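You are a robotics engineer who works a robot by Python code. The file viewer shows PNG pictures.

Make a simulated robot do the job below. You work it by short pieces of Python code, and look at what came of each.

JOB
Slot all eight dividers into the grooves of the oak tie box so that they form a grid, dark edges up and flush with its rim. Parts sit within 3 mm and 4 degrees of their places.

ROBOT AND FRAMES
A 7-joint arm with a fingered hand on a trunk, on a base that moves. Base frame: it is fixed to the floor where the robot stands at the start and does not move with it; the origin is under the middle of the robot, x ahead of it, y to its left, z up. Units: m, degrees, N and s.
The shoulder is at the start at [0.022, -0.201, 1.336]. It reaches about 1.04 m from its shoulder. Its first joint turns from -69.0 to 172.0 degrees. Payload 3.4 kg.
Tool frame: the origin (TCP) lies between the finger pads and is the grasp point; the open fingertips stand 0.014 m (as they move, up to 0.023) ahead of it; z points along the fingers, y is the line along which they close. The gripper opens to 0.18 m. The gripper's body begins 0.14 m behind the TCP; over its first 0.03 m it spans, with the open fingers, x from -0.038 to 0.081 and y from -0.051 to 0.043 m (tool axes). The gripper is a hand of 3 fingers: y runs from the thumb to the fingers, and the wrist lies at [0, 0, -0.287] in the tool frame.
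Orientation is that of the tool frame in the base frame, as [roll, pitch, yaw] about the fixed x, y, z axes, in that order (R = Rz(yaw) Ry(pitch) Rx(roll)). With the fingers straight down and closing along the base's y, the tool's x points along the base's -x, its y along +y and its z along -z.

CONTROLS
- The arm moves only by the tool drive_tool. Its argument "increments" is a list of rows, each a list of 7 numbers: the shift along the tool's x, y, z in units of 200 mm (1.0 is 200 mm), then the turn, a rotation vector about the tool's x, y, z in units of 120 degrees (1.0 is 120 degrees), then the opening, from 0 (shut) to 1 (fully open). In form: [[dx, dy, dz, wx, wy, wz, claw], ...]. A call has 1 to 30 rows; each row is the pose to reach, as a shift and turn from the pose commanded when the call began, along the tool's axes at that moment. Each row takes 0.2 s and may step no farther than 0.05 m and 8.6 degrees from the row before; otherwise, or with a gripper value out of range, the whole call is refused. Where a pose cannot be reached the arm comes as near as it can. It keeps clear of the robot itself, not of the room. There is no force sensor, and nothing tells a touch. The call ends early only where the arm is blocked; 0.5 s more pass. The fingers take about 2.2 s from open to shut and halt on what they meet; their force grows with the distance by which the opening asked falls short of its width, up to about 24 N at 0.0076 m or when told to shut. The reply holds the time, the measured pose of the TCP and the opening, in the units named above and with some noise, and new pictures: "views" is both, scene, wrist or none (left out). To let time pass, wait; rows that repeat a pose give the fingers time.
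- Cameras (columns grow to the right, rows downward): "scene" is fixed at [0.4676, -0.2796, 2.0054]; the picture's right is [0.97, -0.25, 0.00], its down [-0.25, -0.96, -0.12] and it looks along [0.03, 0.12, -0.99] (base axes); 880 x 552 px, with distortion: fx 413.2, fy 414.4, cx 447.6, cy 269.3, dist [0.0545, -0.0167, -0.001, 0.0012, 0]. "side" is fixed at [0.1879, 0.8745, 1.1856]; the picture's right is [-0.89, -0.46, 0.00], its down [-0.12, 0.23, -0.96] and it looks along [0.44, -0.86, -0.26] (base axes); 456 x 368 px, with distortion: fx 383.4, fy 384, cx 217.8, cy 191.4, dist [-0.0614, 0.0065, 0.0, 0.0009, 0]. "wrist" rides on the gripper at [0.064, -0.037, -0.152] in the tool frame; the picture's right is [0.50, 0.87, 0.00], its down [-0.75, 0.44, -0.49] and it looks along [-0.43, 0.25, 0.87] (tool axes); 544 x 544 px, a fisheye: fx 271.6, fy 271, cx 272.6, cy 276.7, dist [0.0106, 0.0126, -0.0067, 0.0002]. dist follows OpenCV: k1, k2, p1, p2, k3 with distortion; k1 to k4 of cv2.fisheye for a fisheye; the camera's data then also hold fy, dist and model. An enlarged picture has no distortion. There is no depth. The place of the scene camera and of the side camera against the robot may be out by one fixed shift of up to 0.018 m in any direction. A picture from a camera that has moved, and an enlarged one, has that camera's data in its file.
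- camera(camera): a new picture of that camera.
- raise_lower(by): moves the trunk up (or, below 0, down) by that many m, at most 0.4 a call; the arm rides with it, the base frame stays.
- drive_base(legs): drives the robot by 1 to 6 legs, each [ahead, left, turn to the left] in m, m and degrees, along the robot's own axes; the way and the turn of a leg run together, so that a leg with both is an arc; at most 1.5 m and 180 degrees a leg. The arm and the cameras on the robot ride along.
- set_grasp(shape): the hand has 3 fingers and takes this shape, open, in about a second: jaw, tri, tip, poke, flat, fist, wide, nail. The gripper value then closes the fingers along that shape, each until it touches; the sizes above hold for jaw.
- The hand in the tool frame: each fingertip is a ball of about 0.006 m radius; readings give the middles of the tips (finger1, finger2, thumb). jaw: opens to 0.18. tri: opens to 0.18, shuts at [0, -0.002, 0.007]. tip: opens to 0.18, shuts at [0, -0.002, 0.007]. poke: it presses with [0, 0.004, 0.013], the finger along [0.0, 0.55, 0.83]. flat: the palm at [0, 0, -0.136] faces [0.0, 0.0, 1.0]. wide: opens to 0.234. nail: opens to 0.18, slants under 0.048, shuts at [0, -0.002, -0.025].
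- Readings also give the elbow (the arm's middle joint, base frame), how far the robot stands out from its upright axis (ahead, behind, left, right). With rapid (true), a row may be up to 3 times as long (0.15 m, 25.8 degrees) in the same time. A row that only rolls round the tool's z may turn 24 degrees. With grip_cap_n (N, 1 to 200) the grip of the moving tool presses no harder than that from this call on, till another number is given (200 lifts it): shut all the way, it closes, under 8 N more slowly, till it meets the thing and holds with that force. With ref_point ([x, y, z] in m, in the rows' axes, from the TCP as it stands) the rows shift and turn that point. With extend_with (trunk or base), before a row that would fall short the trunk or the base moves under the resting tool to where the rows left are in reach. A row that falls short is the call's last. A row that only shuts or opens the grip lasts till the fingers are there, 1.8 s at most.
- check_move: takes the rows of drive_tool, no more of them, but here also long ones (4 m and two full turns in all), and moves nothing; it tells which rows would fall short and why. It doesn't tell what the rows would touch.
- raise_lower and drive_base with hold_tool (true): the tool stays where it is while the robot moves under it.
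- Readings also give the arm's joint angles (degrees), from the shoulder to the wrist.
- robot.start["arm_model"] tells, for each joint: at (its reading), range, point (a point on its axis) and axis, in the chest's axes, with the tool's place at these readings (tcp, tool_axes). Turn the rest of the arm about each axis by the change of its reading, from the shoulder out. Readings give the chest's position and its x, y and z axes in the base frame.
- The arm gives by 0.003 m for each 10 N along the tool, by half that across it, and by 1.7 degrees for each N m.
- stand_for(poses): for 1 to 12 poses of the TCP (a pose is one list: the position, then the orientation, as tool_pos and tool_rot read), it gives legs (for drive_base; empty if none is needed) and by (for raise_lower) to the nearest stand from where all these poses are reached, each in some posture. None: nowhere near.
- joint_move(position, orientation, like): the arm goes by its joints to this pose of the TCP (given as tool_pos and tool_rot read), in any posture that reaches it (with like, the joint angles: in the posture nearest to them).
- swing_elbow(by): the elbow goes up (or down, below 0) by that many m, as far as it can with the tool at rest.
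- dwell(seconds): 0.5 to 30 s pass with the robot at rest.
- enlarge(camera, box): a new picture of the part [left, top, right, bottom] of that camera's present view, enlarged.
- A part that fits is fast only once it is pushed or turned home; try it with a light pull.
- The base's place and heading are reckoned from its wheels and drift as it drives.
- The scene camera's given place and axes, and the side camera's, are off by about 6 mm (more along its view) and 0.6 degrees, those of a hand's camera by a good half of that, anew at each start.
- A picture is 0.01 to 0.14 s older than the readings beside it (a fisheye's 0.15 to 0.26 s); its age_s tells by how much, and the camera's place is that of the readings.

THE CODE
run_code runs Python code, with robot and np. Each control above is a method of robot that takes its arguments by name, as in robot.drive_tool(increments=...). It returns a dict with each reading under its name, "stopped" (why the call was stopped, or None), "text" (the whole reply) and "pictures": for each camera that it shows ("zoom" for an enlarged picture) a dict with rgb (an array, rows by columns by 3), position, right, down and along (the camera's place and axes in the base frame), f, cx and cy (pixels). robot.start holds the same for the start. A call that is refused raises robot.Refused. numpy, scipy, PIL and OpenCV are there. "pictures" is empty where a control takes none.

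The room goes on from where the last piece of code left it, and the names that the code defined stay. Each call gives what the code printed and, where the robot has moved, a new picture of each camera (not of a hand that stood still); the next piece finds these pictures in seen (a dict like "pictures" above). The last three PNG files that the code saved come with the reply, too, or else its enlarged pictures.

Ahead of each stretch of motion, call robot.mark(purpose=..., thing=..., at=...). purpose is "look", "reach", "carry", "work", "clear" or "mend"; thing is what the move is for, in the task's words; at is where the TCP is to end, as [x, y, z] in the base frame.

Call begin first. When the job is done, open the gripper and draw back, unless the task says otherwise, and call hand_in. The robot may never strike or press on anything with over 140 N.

Request:
begin()

```text
The code runs in /workdir/runs/start0.
time_s: 0.0
tool_pos: [0.3363, -0.5661, 1.1546]
tool_rot: [179.9, -0.1, 180.0]
finger_gap: 0.1801
shape: jaw
fingertips: [[0.0837, 0.0484, 0.0072], [-0.0827, 0.0478, 0.0066], [-0.0004, -0.0957, 0.007]]
joint angles: [63.0, 103.4, -49.5, 119.6, 101.9, -99.0, -70.7]
elbow: [-0.0289, -0.58, 1.384]
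trunk travel left (down, up): [-0.442, 0.1]
robot x, y, heading: [-0.0022, 0.0021, -0.1]
stands out: [0.429, 0.257, 0.235, 0.67]
chest position: [0.003, -0.0089, 1.3356]
chest axes: [[1.0, 0.0, -0.0067], [0.0, 1.0, 0.0064], [0.0067, -0.0064, 1.0]]
at 0 s; pictures: scene, wrist, side
```

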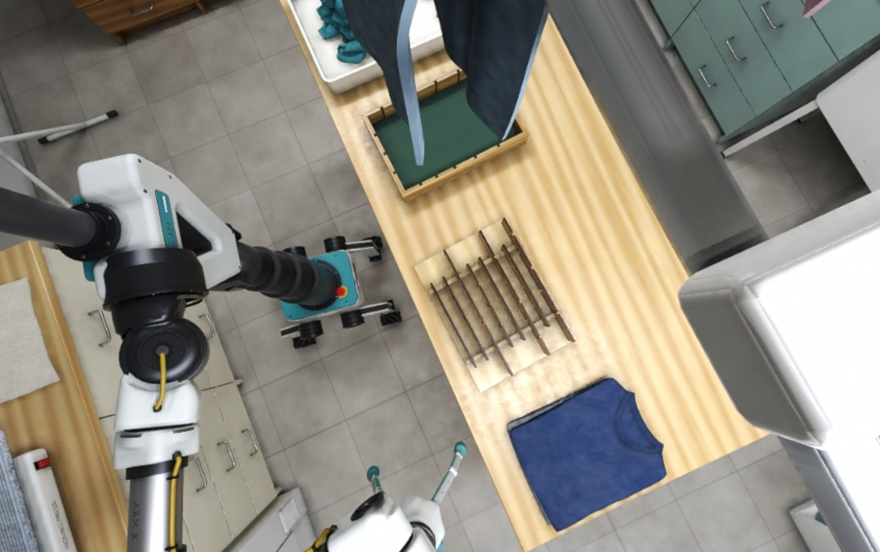

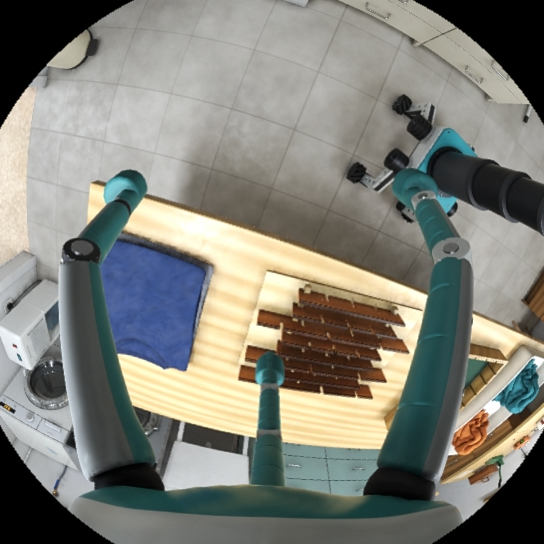

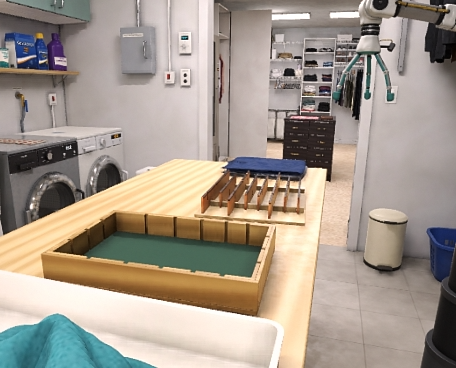

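```python
import numpy as np, cv2, json
from PIL import Image
print(robot.start.keys())
print(robot.start['arm_model'])
for k,v in robot.start['pictures'].items():
    print(k,{a:b for a,b in v.items() if a!='rgb'})
z1=robot.enlarge(camera='scene',box=[400,200,600,400])
z2=robot.enlarge(camera='scene',box=[350,50,550,220])
z3=robot.enlarge(camera='side',box=[185,150,325,240])
for z in (z1,z2,z3):
    print(z['text']); print({a:b for a,b in z['pictures']['zoom'].items() if a!='rgb'}, z['pictures']['zoom']['rgb'].shape)
```

```text
dict_keys(['stopped', 'text', 'time_s', 'tool_pos', 'tool_rot', 'finger_gap', 'shape', 'fingertips', 'joint angles', 'elbow', 'trunk travel left (down, up)', 'robot x, y, heading', 'stands out', 'chest position', 'chest axes', 'pictures', 'arm_model'])
{'at': [63.01, 103.44, -49.46, 119.64, 101.94, -99.01, -70.73], 'range': [[-66.0, 170.0], [-23.0, 147.0], [-147.0, 147.0], [2.0, 144.0], [-164.0, 164.0], [-115.0, 115.0], [-172.0, 172.0]], 'point': [[0.0187, -0.1175, 0.0013], [0.0187, -0.1924, 0.0018], [-0.0052, -0.3046, 0.0147], [-0.0304, -0.5721, 0.0526], [0.0847, -0.5646, 0.0776], [0.3316, -0.5479, 0.1169], [0.3319, -0.5486, 0.0619]], 'axis': [[0.0, -1.0, 0.0064], [-0.453, -0.0057, -0.8915], [-0.2073, -0.9719, 0.1115], [-0.2194, 0.1573, 0.9629], [0.9311, 0.3285, 0.1585], [0.3305, -0.9437, 0.0146], [0.0066, -0.0132, -0.9999]], 'slides': [False, False, False, False, False, False, False], 'tcp': [0.3335, -0.5517, -0.1703], 'tool_axes': [[-1.0, -0.0007, -0.0066], [-0.0006, 0.9999, -0.0132], [0.0066, -0.0132, -0.9999]]}
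scene {'position': array([ 0.4676, -0.2796,  2.0054]), 'right': array([ 0.9683, -0.2497,  0.    ]), 'down': array([-0.2477, -0.9607, -0.125 ]), 'along': array([ 0.0312,  0.1211, -0.9922]), 'f': 413.2, 'cx': 447.6, 'cy': 269.3, 'fy': 414.4, 'dist': array([ 0.0545, -0.0167, -0.001 ,  0.0012,  0.    ]), 'model': 'radial', 'age_s': 0.033}
wrist {'position': array([ 0.2729, -0.6043,  1.3063]), 'right': array([-0.5019,  0.8649,  0.001 ]), 'down': array([0.7537, 0.4368, 0.4911]), 'along': array([ 0.4243,  0.2471, -0.8711]), 'f': 271.6, 'cx': 272.6, 'cy': 276.7, 'fy': 271.0, 'dist': array([ 0.0106,  0.0126, -0.0067,  0.0002]), 'model': 'fisheye', 'age_s': 0.206}
side {'position': array([0.1879, 0.8745, 1.1856]), 'right': array([-0.8901, -0.4559,  0.    ]), 'down': array([-0.12  ,  0.2342, -0.9647]), 'along': array([ 0.4398, -0.8587, -0.2632]), 'f': 383.4, 'cx': 217.8, 'cy': 191.4, 'fy': 384.0, 'dist': array([-0.0614,  0.0065,  0.    ,  0.0009,  0.    ]), 'model': 'radial', 'age_s': 0.04}
2.76 times; it has an f, cx and cy of its own
{'position': array([ 0.4676, -0.2796,  2.0054]), 'right': array([ 0.9683, -0.2497,  0.    ]), 'down': array([-0.2477, -0.9607, -0.125 ]), 'along': array([ 0.0312,  0.1211, -0.9922]), 'f': 1140.3, 'cx': 297.0, 'cy': 190.2, 'age_s': 0.033} (548, 880, 3)
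3.29 times; it has an f, cx and cy of its own
{'position': array([ 0.4676, -0.2796,  2.0054]), 'right': array([ 0.9683, -0.2497,  0.    ]), 'down': array([-0.2477, -0.9607, -0.125 ]), 'along': array([ 0.0312,  0.1211, -0.9922]), 'f': 1360.7, 'cx': 432.5, 'cy': 709.2, 'age_s': 0.033} (548, 880, 3)
3.24 times; it has an f, cx and cy of its own
{'position': array([0.1879, 0.8745, 1.1856]), 'right': array([-0.8901, -0.4559,  0.    ]), 'down': array([-0.12  ,  0.2342, -0.9647]), 'along': array([ 0.4398, -0.8587, -0.2632]), 'f': 1243.5, 'cx': 106.6, 'cy': 174.4, 'age_s': 0.04} (373, 456, 3)
at 0 s; pictures: 002_zoom.png, 003_zoom.png, 004_zoom.png
```

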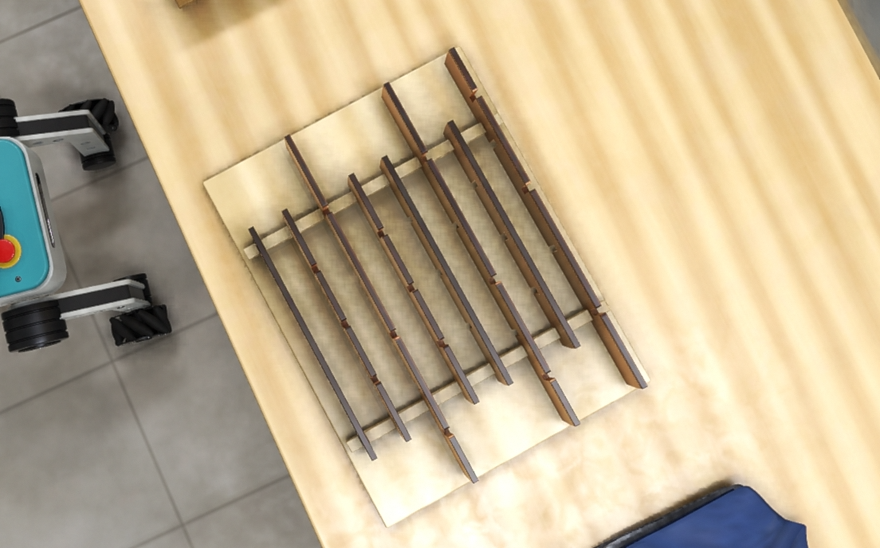

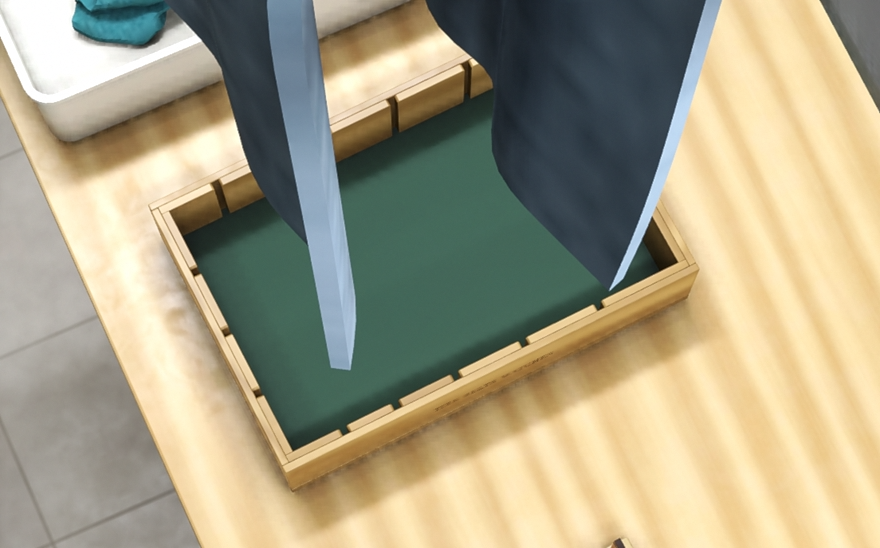

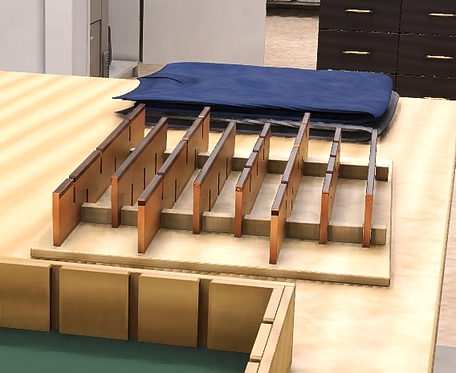

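```python
Z={}
def zoom(cam,box,name=None,scale=1):
    r=robot.enlarge(camera=cam,box=box)
    p=r['pictures']['zoom']
    if name:
        Z[name]=p
        im=Image.fromarray(p['rgb'])
        if scale!=1: im=im.resize((int(im.width*scale),int(im.height*scale)),Image.LANCZOS)
        im.save(name+'.png')
    return p
zoom('wrist',[230,270,420,410],'w_rack',2)
zoom('side',[195,160,310,230],'s_rack',2.5)
zoom('side',[30,195,290,325],'s_box',2.5)
```

```text
at 0 s; pictures: w_rack.png, s_rack.png, s_box.png
```

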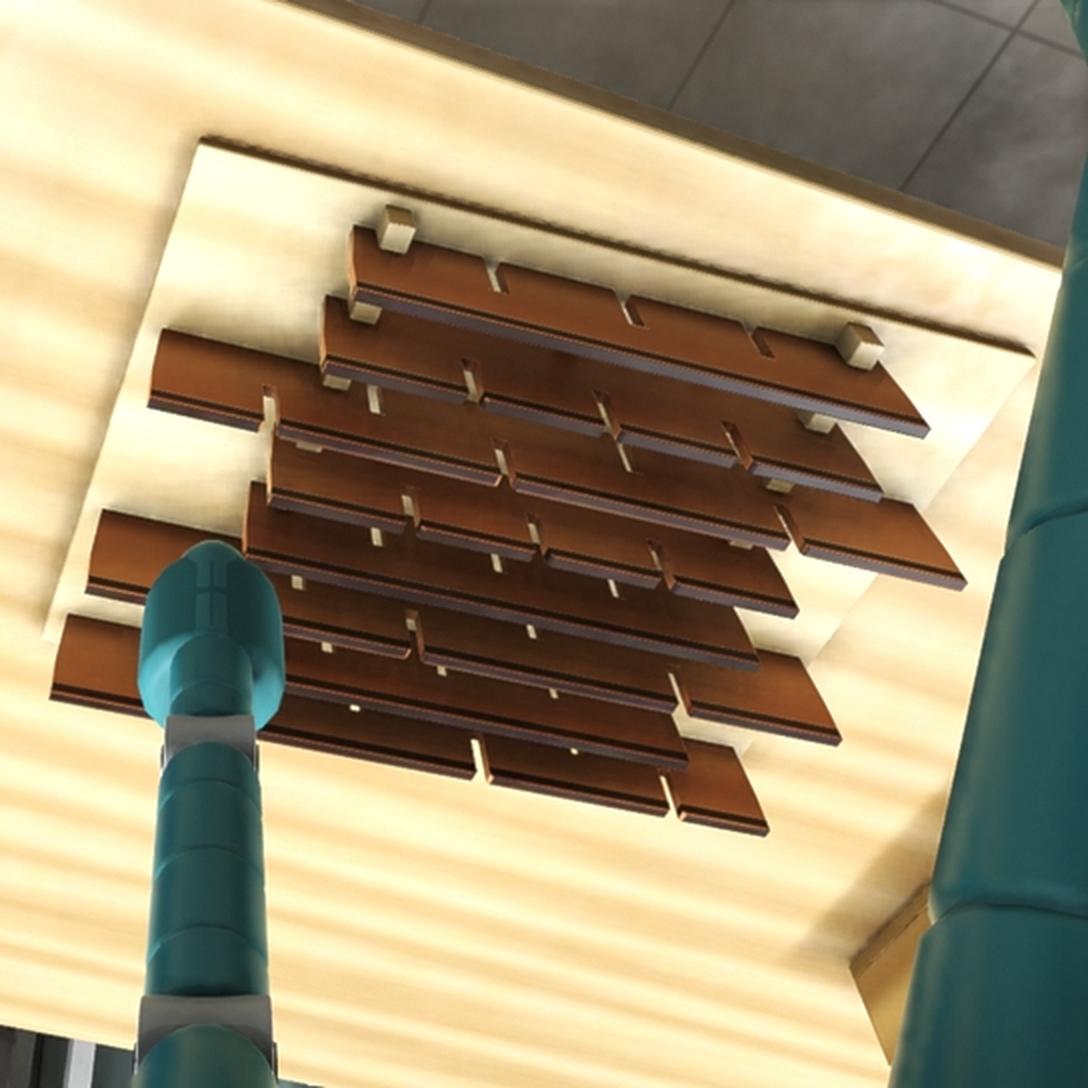

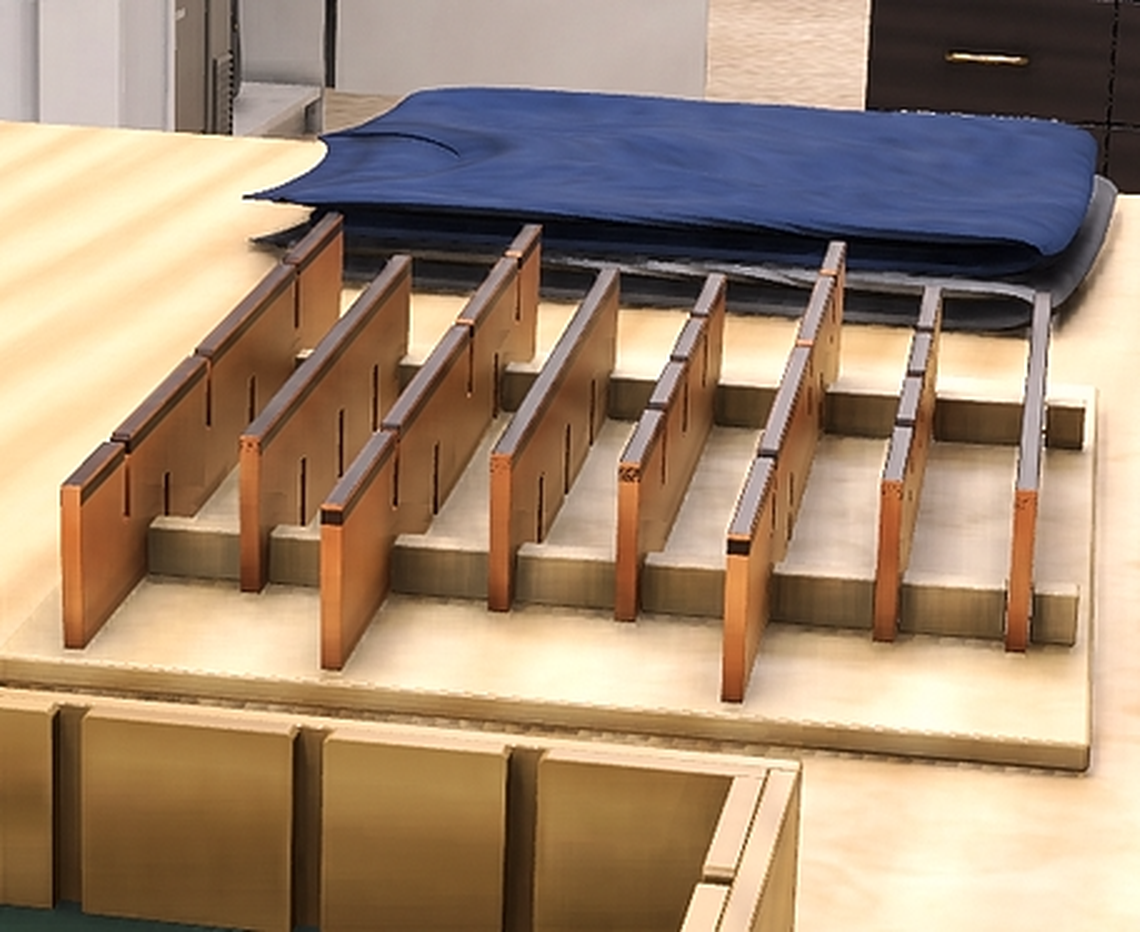

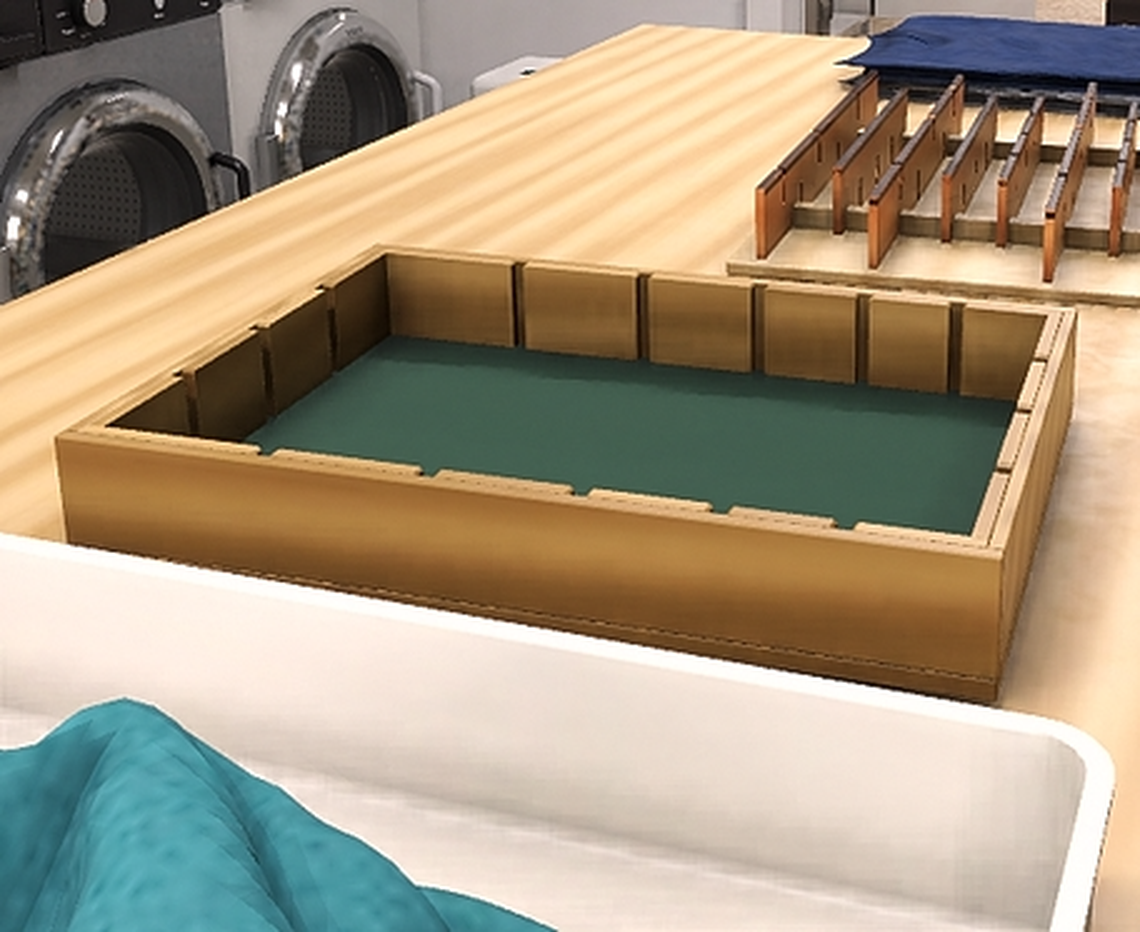

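```python
from scipy.spatial.transform import Rotation as Rot
from scipy.optimize import least_squares
def camR(p): return np.array([p['right'],p['down'],p['along']])
def proj(p,X):
    X=np.atleast_2d(X); c=(X-p['position'])@camR(p).T
    x=c[:,0]/c[:,2]; y=c[:,1]/c[:,2]
    m=p.get('model'); fy=p.get('fy',p['f'])
    if m=='radial':
        k1,k2,p1,p2,k3=p['dist']; r2=x*x+y*y; d=1+k1*r2+k2*r2**2+k3*r2**3
        x,y=x*d+2*p1*x*y+p2*(r2+2*x*x), y*d+p1*(r2+2*y*y)+2*p2*x*y
    elif m=='fisheye':
        rr=np.hypot(c[:,0],c[:,1]); th=np.arctan2(rr,c[:,2]); k=p['dist']
        td=th*(1+k[0]*th**2+k[1]*th**4+k[2]*th**6+k[3]*th**8)
        x=td*c[:,0]/np.maximum(rr,1e-12); y=td*c[:,1]/np.maximum(rr,1e-12)
    return np.stack([p['f']*x+p['cx'],fy*y+p['cy']],1)
def ray(p,u,v):
    m=p.get('model'); fy=p.get('fy',p['f'])
    K=np.array([[p['f'],0,p['cx']],[0,fy,p['cy']],[0,0,1.]])
    if m=='radial':
        x,y=cv2.undistortPoints(np.array([[[u,v]]],float),K,np.array(p['dist']))[0,0]
    elif m=='fisheye':
        x,y=cv2.fisheye.undistortPoints(np.array([[[u,v]]],float),K,np.array(p['dist']))[0,0]
    else: x,y=(u-p['cx'])/p['f'],(v-p['cy'])/fy
    d=np.array([x,y,1.])@camR(p); return d/np.linalg.norm(d)
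def onz(p,u,v,z):
    d=ray(p,u,v); return p['position']+d*(z-p['position'][2])/d[2]
def tri(obs):
    A=np.zeros((3,3)); b=np.zeros(3)
    for p,u,v in obs:
        d=ray(p,u,v); M=np.eye(3)-np.outer(d,d); A+=M; b+=M@p['position']
    X=np.linalg.solve(A,b)
    e=[np.linalg.norm(np.cross(X-p['position'],ray(p,u,v))) for p,u,v in obs]
    return X,np.round(e,4)
np.set_printoptions(precision=4,suppress=True,linewidth=160)
sr=z1['pictures']['zoom']; sb=z2['pictures']['zoom']
# rack board corners
print(tri([(sr,204,182),(Z['w_rack'],1035/2,355/2),(Z['s_rack'],1090/2.5,745/2.5)]))
print(tri([(sr,388,526),(Z['w_rack'],201/2,143/2),(Z['s_rack'],1095/2.5,385/2.5)]))
# divider ends
print(tri([(sr,250,228),(Z['w_rack'],928/2,433/2),(Z['s_rack'],1026/2.5,490/2.5)]))
print(tri([(sr,373,459),(Z['w_rack'],355/2,300/2),(Z['s_rack'],1043/2.5,292/2.5)]))
print(tri([(sr,453,48),(Z['w_rack'],768/2,833/2),(Z['s_rack'],72/2.5,485/2.5)]))
print(tri([(sr,646,386),(Z['w_rack'],50/2,696/2),(Z['s_rack'],337/2.5,213/2.5)]))
print('box')
print(tri([(sb,149,206),(Z['s_box'],1003/2.5,550/2.5)]))
print(tri([(sb,283,474),(Z['s_box'],1077/2.5,310/2.5)]))
print(tri([(sb,699,268),(Z['s_box'],379/2.5,245/2.5)]))
zoom('scene',[355,100,440,205],'a',1.5)
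zoom('scene',[400,115,535,205],'b',1.5)
zoom('scene',[360,55,500,145],'c',1.5)
```

```text
(array([ 0.4132, -0.1012,  0.829 ]), array([0.0023, 0.0089, 0.0093]))
(array([ 0.51  , -0.4842,  0.8285]), array([0.0037, 0.0099, 0.0114]))
(array([ 0.4503, -0.1636,  0.8803]), array([0.004 , 0.0083, 0.0102]))
(array([ 0.5128, -0.41  ,  0.8804]), array([0.0056, 0.0068, 0.0105]))
(array([ 0.6932, -0.0354,  0.8799]), array([0.0059, 0.0087, 0.0105]))
(array([ 0.7876, -0.4089,  0.8789]), array([0.0054, 0.0079, 0.0107]))
box
(array([0.3784, 0.3483, 0.8842]), array([0.0046, 0.0046]))
(array([0.4365, 0.0862, 0.8831]), array([0.0066, 0.0066]))
(array([0.8292, 0.1776, 0.8848]), array([0.0079, 0.0079]))
at 0 s; pictures: a.png, b.png, c.png
```

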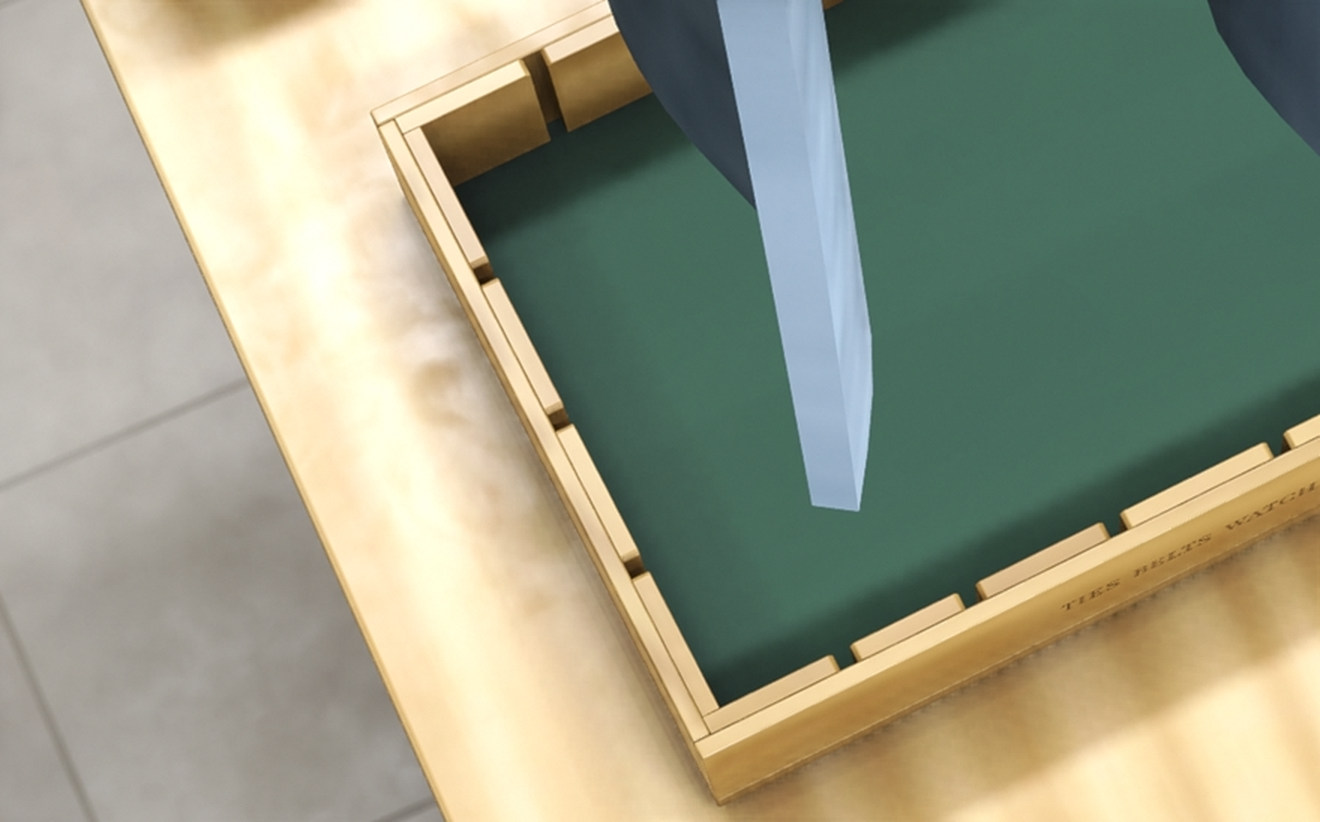

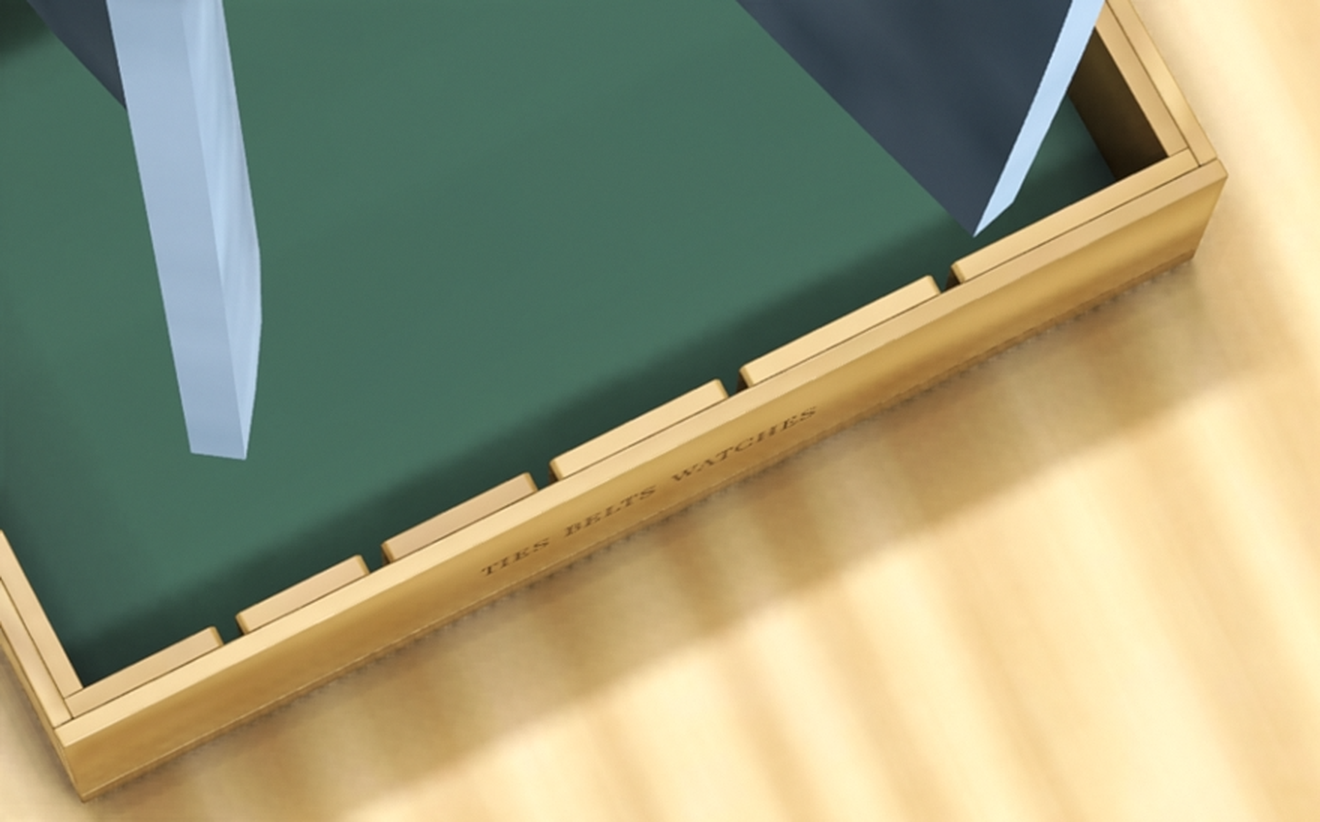

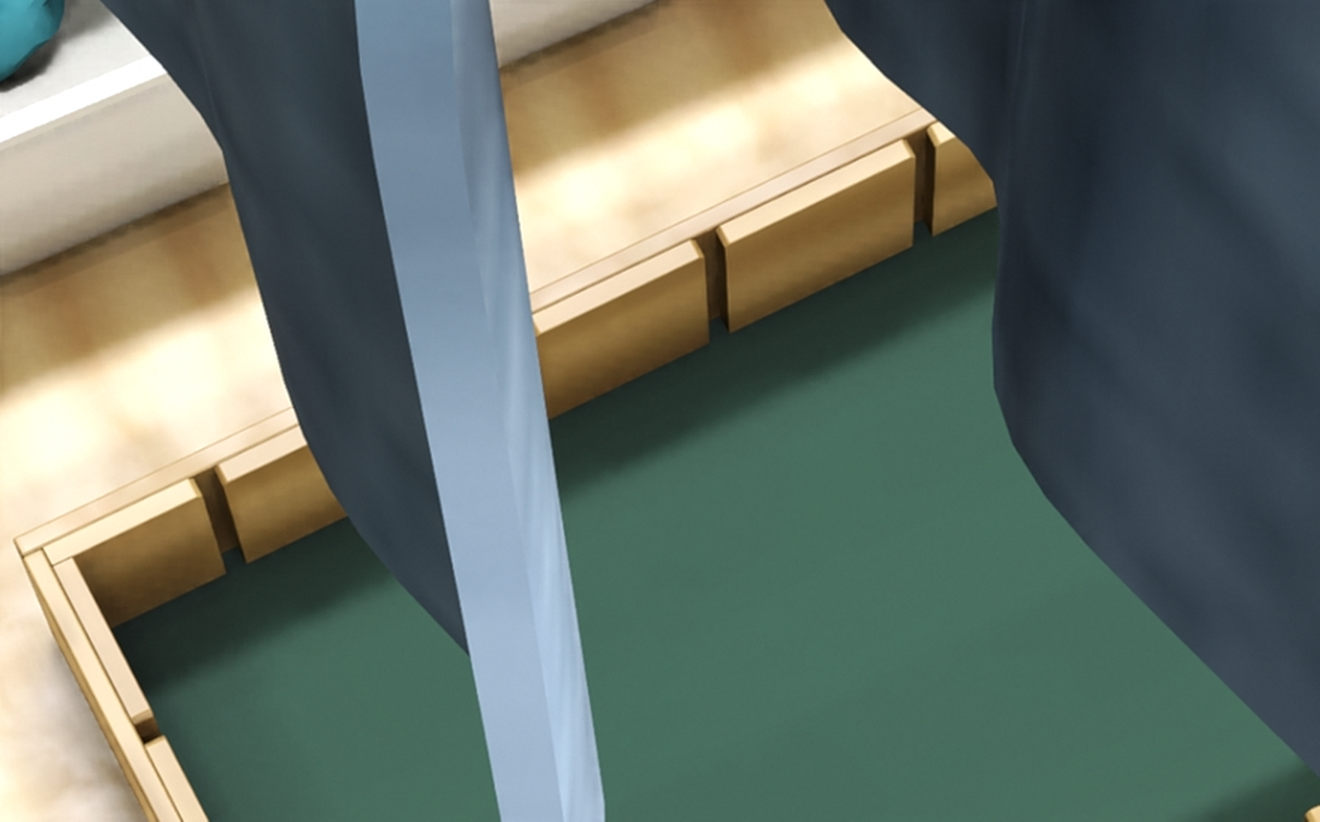

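```python
import time
t0=time.time()
p=zoom('wrist',[230,270,320,360]); print({a:b for a,b in p.items() if a!='rgb'},p['rgb'].shape)
p=zoom('side',[30,200,106,261]); print({a:b for a,b in p.items() if a!='rgb'},p['rgb'].shape)
p=zoom('scene',[360,60,506,152]); print({a:b for a,b in p.items() if a!='rgb'},p['rgb'].shape)
print(time.time()-t0)
S0=robot.start['pictures']
for uv in [(378,245),(393,313),(305,335),(335,243),(290,252)]:
    print(uv,onz(S0['scene'],*uv,0.05))
for uv in [(290,15),(360,180),(527,550),(770,435),(690,270)]:
    print('table',uv,onz(S0['scene'],*uv,0.82))
def dposes():
    P=[]
    for x,y in [(0.48,-0.287),(0.74,-0.222)]:
        P.append([x,y,0.865,180,0,104]); 
    for x,y in [(0.47,0.23),(0.72,0.29)]:
        P.append([x,y,0.865,180,0,103]); P.append([x,y,0.96,180,0,103])
    for x,y in [(0.59,0.32),(0.62,0.2)]:
        P.append([x,y,0.865,180,0,13]); P.append([x,y,0.865,180,0,193])
    return P
r=robot.stand_for(poses=dposes()); print(r)
```

```text
{'position': array([ 0.2729, -0.6043,  1.3063]), 'right': array([-0.5019,  0.8649,  0.001 ]), 'down': array([0.7537, 0.4368, 0.4911]), 'along': array([ 0.4243,  0.2471, -0.8711]), 'f': 1575.9, 'cx': 256.9, 'cy': 39.1, 'age_s': 0.206} (544, 544, 3)
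{'position': array([0.1879, 0.8745, 1.1856]), 'right': array([-0.8901, -0.4559,  0.    ]), 'down': array([-0.12  ,  0.2342, -0.9647]), 'along': array([ 0.4398, -0.8587, -0.2632]), 'f': 2219.1, 'cx': 1106.8, 'cy': -43.6, 'age_s': 0.04} (373, 456, 3)
{'position': array([ 0.4676, -0.2796,  2.0054]), 'right': array([ 0.9683, -0.2497,  0.    ]), 'down': array([-0.2477, -0.9607, -0.125 ]), 'along': array([ 0.0312,  0.1211, -0.9922]), 'f': 2506.2, 'cx': 528.2, 'cy': 1250.5, 'age_s': 0.033} (548, 880, 3)
3.2197515964508057
(378, 245) [0.2349 0.1559 0.05  ]
(393, 313) [ 0.2288 -0.1768  0.05  ]
(305, 335) [-0.1896 -0.1728  0.05  ]
(335, 243) [0.0382 0.2163 0.05  ]
(290, 252) [-0.1774  0.2265  0.05  ]
table (290, 15) [0.2326 0.7412 0.82  ]
table (360, 180) [0.3201 0.1867 0.82  ]
table (527, 550) [ 0.521  -0.9007  0.82  ]
table (770, 435) [ 1.2268 -0.7814  0.82  ]
table (690, 270) [ 1.1706 -0.3091  0.82  ]
{'stopped': None, 'text': 'legs: [[0.225, 0.15, 0.0]]\nby: 0.0', 'legs': [[0.225, 0.15, 0.0]], 'by': 0.0, 'pictures': {}}
at 0 s; pictures: scene, wrist, side, 011_zoom.png, 012_zoom.png, 013_zoom.png
```

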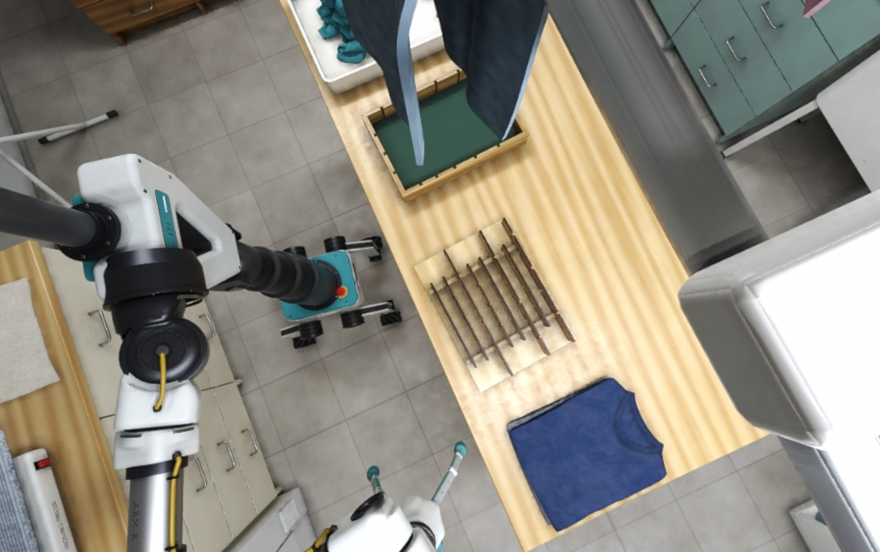

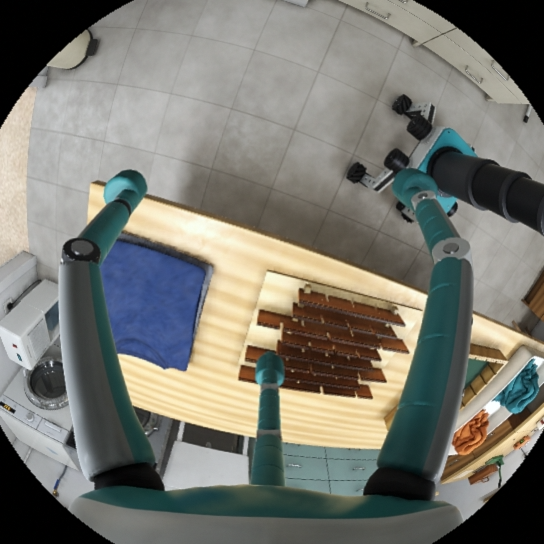

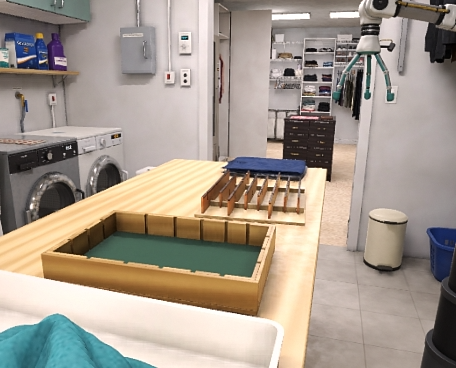

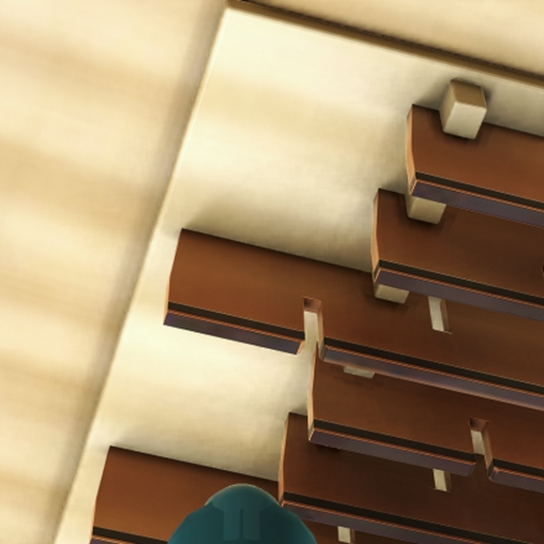

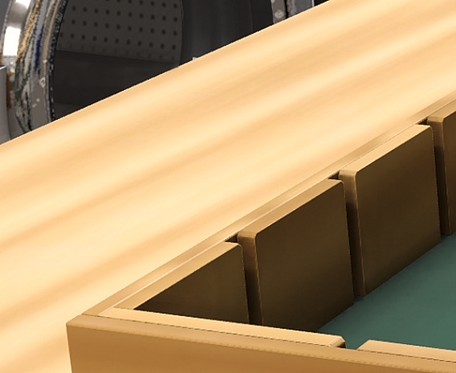

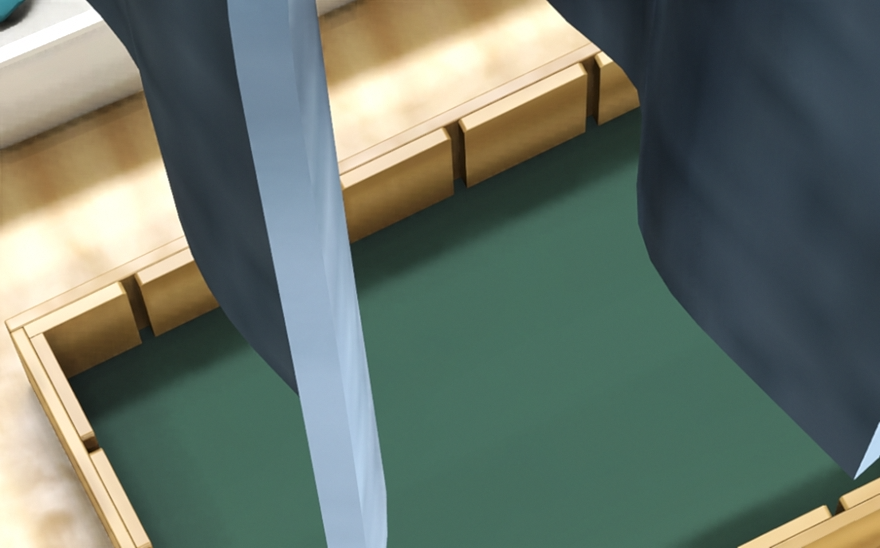

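```python
TILE={'scene':(146,92),'side':(76,61),'wrist':(90,90)}
SIZE={'scene':(880,552),'side':(456,368),'wrist':(544,544)}
def grab(cam,box,mag=1.0,ov=0.12):
    w,h=TILE[cam]; w=int(w*mag); h=int(h*mag); W,H=SIZE[cam]
    l,t,r,b=box
    nx=max(1,int(np.ceil((r-l-w)/(w*(1-ov))))+1); ny=max(1,int(np.ceil((b-t-h)/(h*(1-ov))))+1)
    xs=np.linspace(l,r-w,nx) if nx>1 else [(l+r-w)/2]; ys=np.linspace(t,b-h,ny) if ny>1 else [(t+b-h)/2]
    T=[]
    for y in ys:
        for x in xs:
            x0=int(np.clip(x,0,W-w)); y0=int(np.clip(y,0,H-h))
            T.append(robot.enlarge(camera=cam,box=[x0,y0,x0+w,y0+h])['pictures']['zoom'])
    return T
def mosaic(T,f=None):
    if f is None: f=np.median([t['f'] for t in T])
    x0=min(-t['cx']/t['f'] for t in T); y0=min(-t['cy']/t['f'] for t in T)
    x1=max((t['rgb'].shape[1]-t['cx'])/t['f'] for t in T); y1=max((t['rgb'].shape[0]-t['cy'])/t['f'] for t in T)
    W=int((x1-x0)*f); H=int((y1-y0)*f); cx=-x0*f; cy=-y0*f
    acc=np.zeros((H,W,3),np.float32); ws=np.zeros((H,W),np.float32)
    for t in T:
        s=f/t['f']; M=np.array([[s,0,cx-s*t['cx']],[0,s,cy-s*t['cy']]])
        h,w=t['rgb'].shape[:2]
        wx=np.minimum(np.arange(w),np.arange(w)[::-1]); wy=np.minimum(np.arange(h),np.arange(h)[::-1])
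        wt=(np.clip(np.minimum(wx[None,:],wy[:,None])-1,0,40)**2).astype(np.float32)
        a=cv2.warpAffine(t['rgb'].astype(np.float32),M,(W,H),flags=cv2.INTER_CUBIC,borderMode=cv2.BORDER_REPLICATE); b=cv2.warpAffine(wt,M,(W,H))
        acc+=a*b[...,None]; ws+=b
    img=np.clip(acc/np.maximum(ws,1e-6)[...,None],0,255).astype(np.uint8)
    o={k:np.mean([t[k] for t in T],0) for k in ('position','right','down','along')}
    o.update(rgb=img,f=f,cx=cx,cy=cy,mask=ws>1)
    return o
def save(img,name,scale=1):
    im=Image.fromarray(img)
    if scale!=1: im=im.resize((int(im.width*scale),int(im.height*scale)),Image.LANCZOS)
    im.save(name+'.png')
M0={}
M0['scene_box']=mosaic(grab('scene',[345,55,545,210]))
M0['scene_rack']=mosaic(grab('scene',[405,205,590,400]))
M0['side']=mosaic(grab('side',[35,160,315,320]))
M0['wrist']=mosaic(grab('wrist',[225,262,425,410]))
for k in M0: print(k,M0[k]['rgb'].shape,M0[k]['f'],M0[k]['cx'],M0[k]['cy'])
save(M0['scene_box']['rgb'],'a');save(M0['scene_rack']['rgb'],'b');save(M0['side']['rgb'],'c')
```

```text
scene_box (921, 1207, 3) 2501.55 619.4228360182736 1277.2598875463575
scene_rack (1160, 1111, 3) 2474.5 259.2152300477076 383.3704212824452
side (979, 1691, 3) 2275.0 1109.6049046321525 195.22427854454205
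wrist (959, 1243, 3) 1403.0 280.26843678320705 106.379113018598
at 0 s; pictures: a.png, b.png, c.png
```

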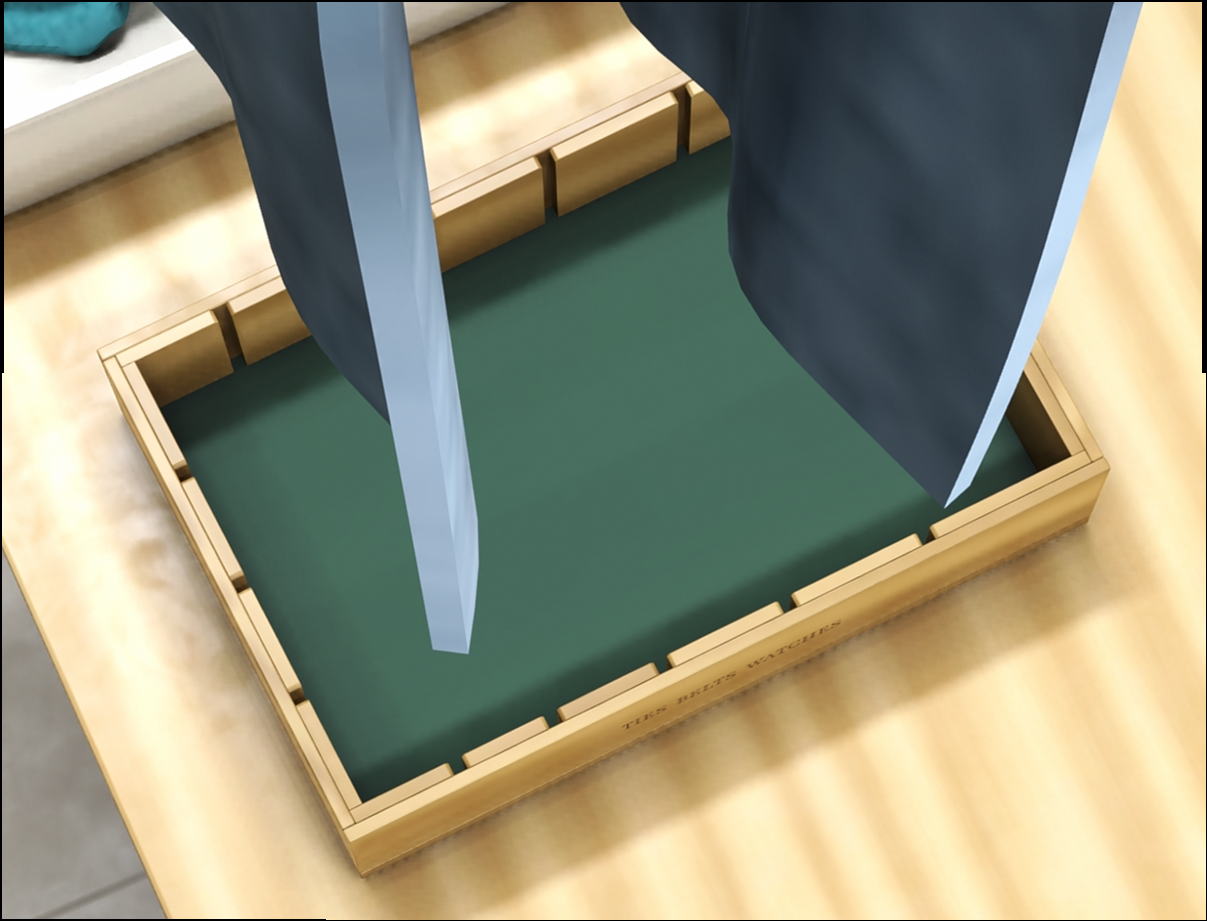

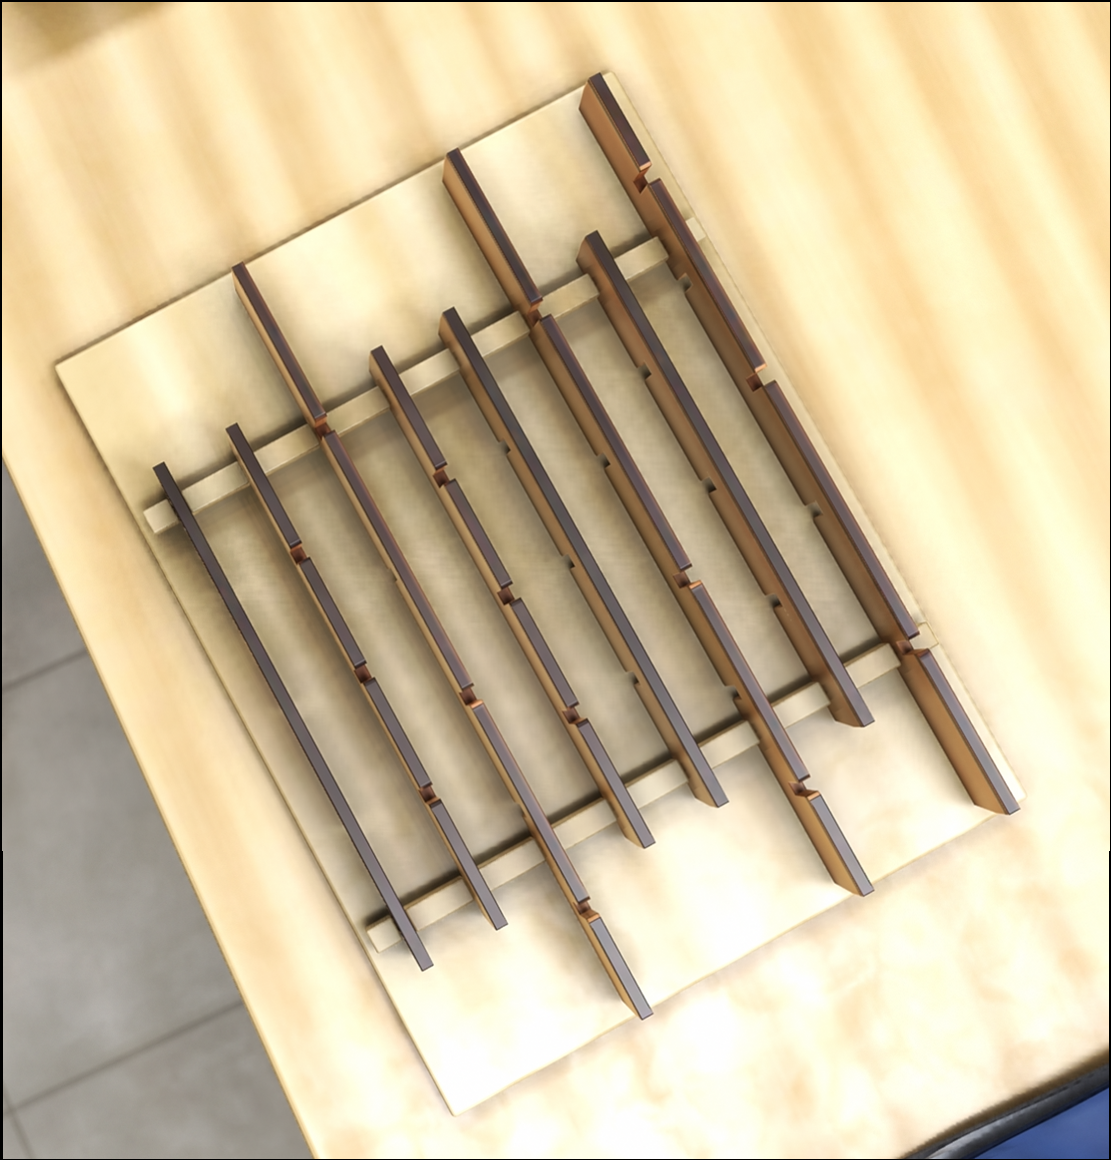

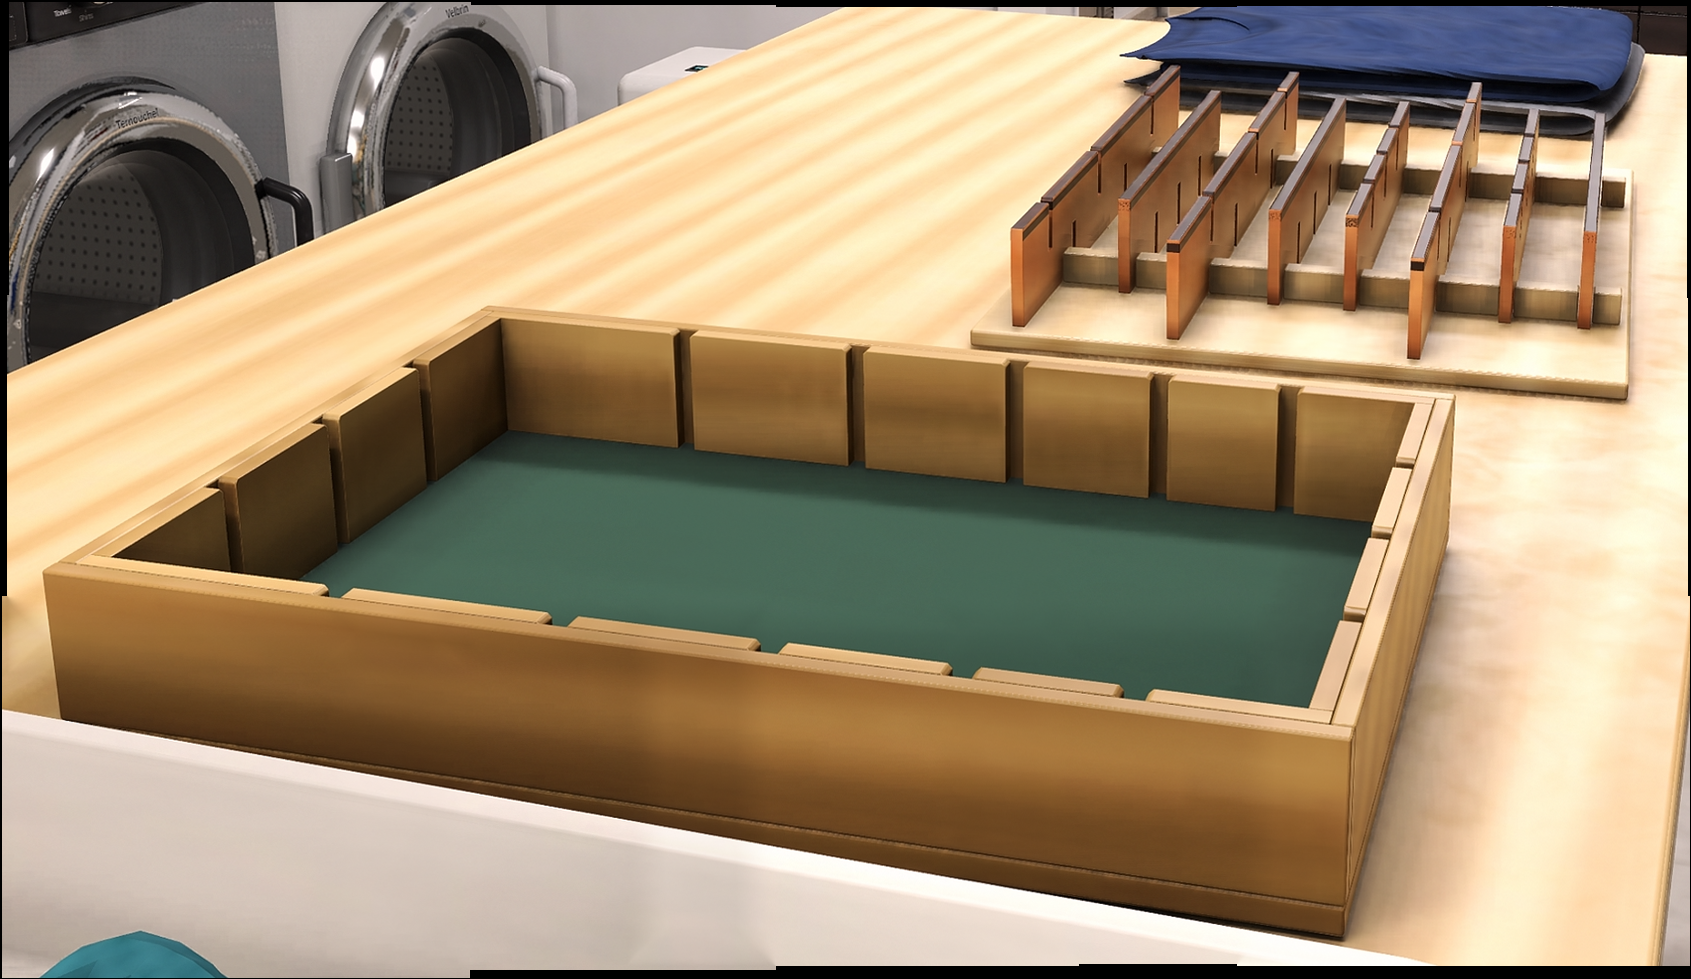

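```python
save(M0['wrist']['rgb'],'a')
import os; print(os.getcwd()); 
import pickle; pickle.dump(M0,open('M0.pkl','wb'))
```

```text
/workdir/runs/start0
at 0 s; pictures: a.png
```

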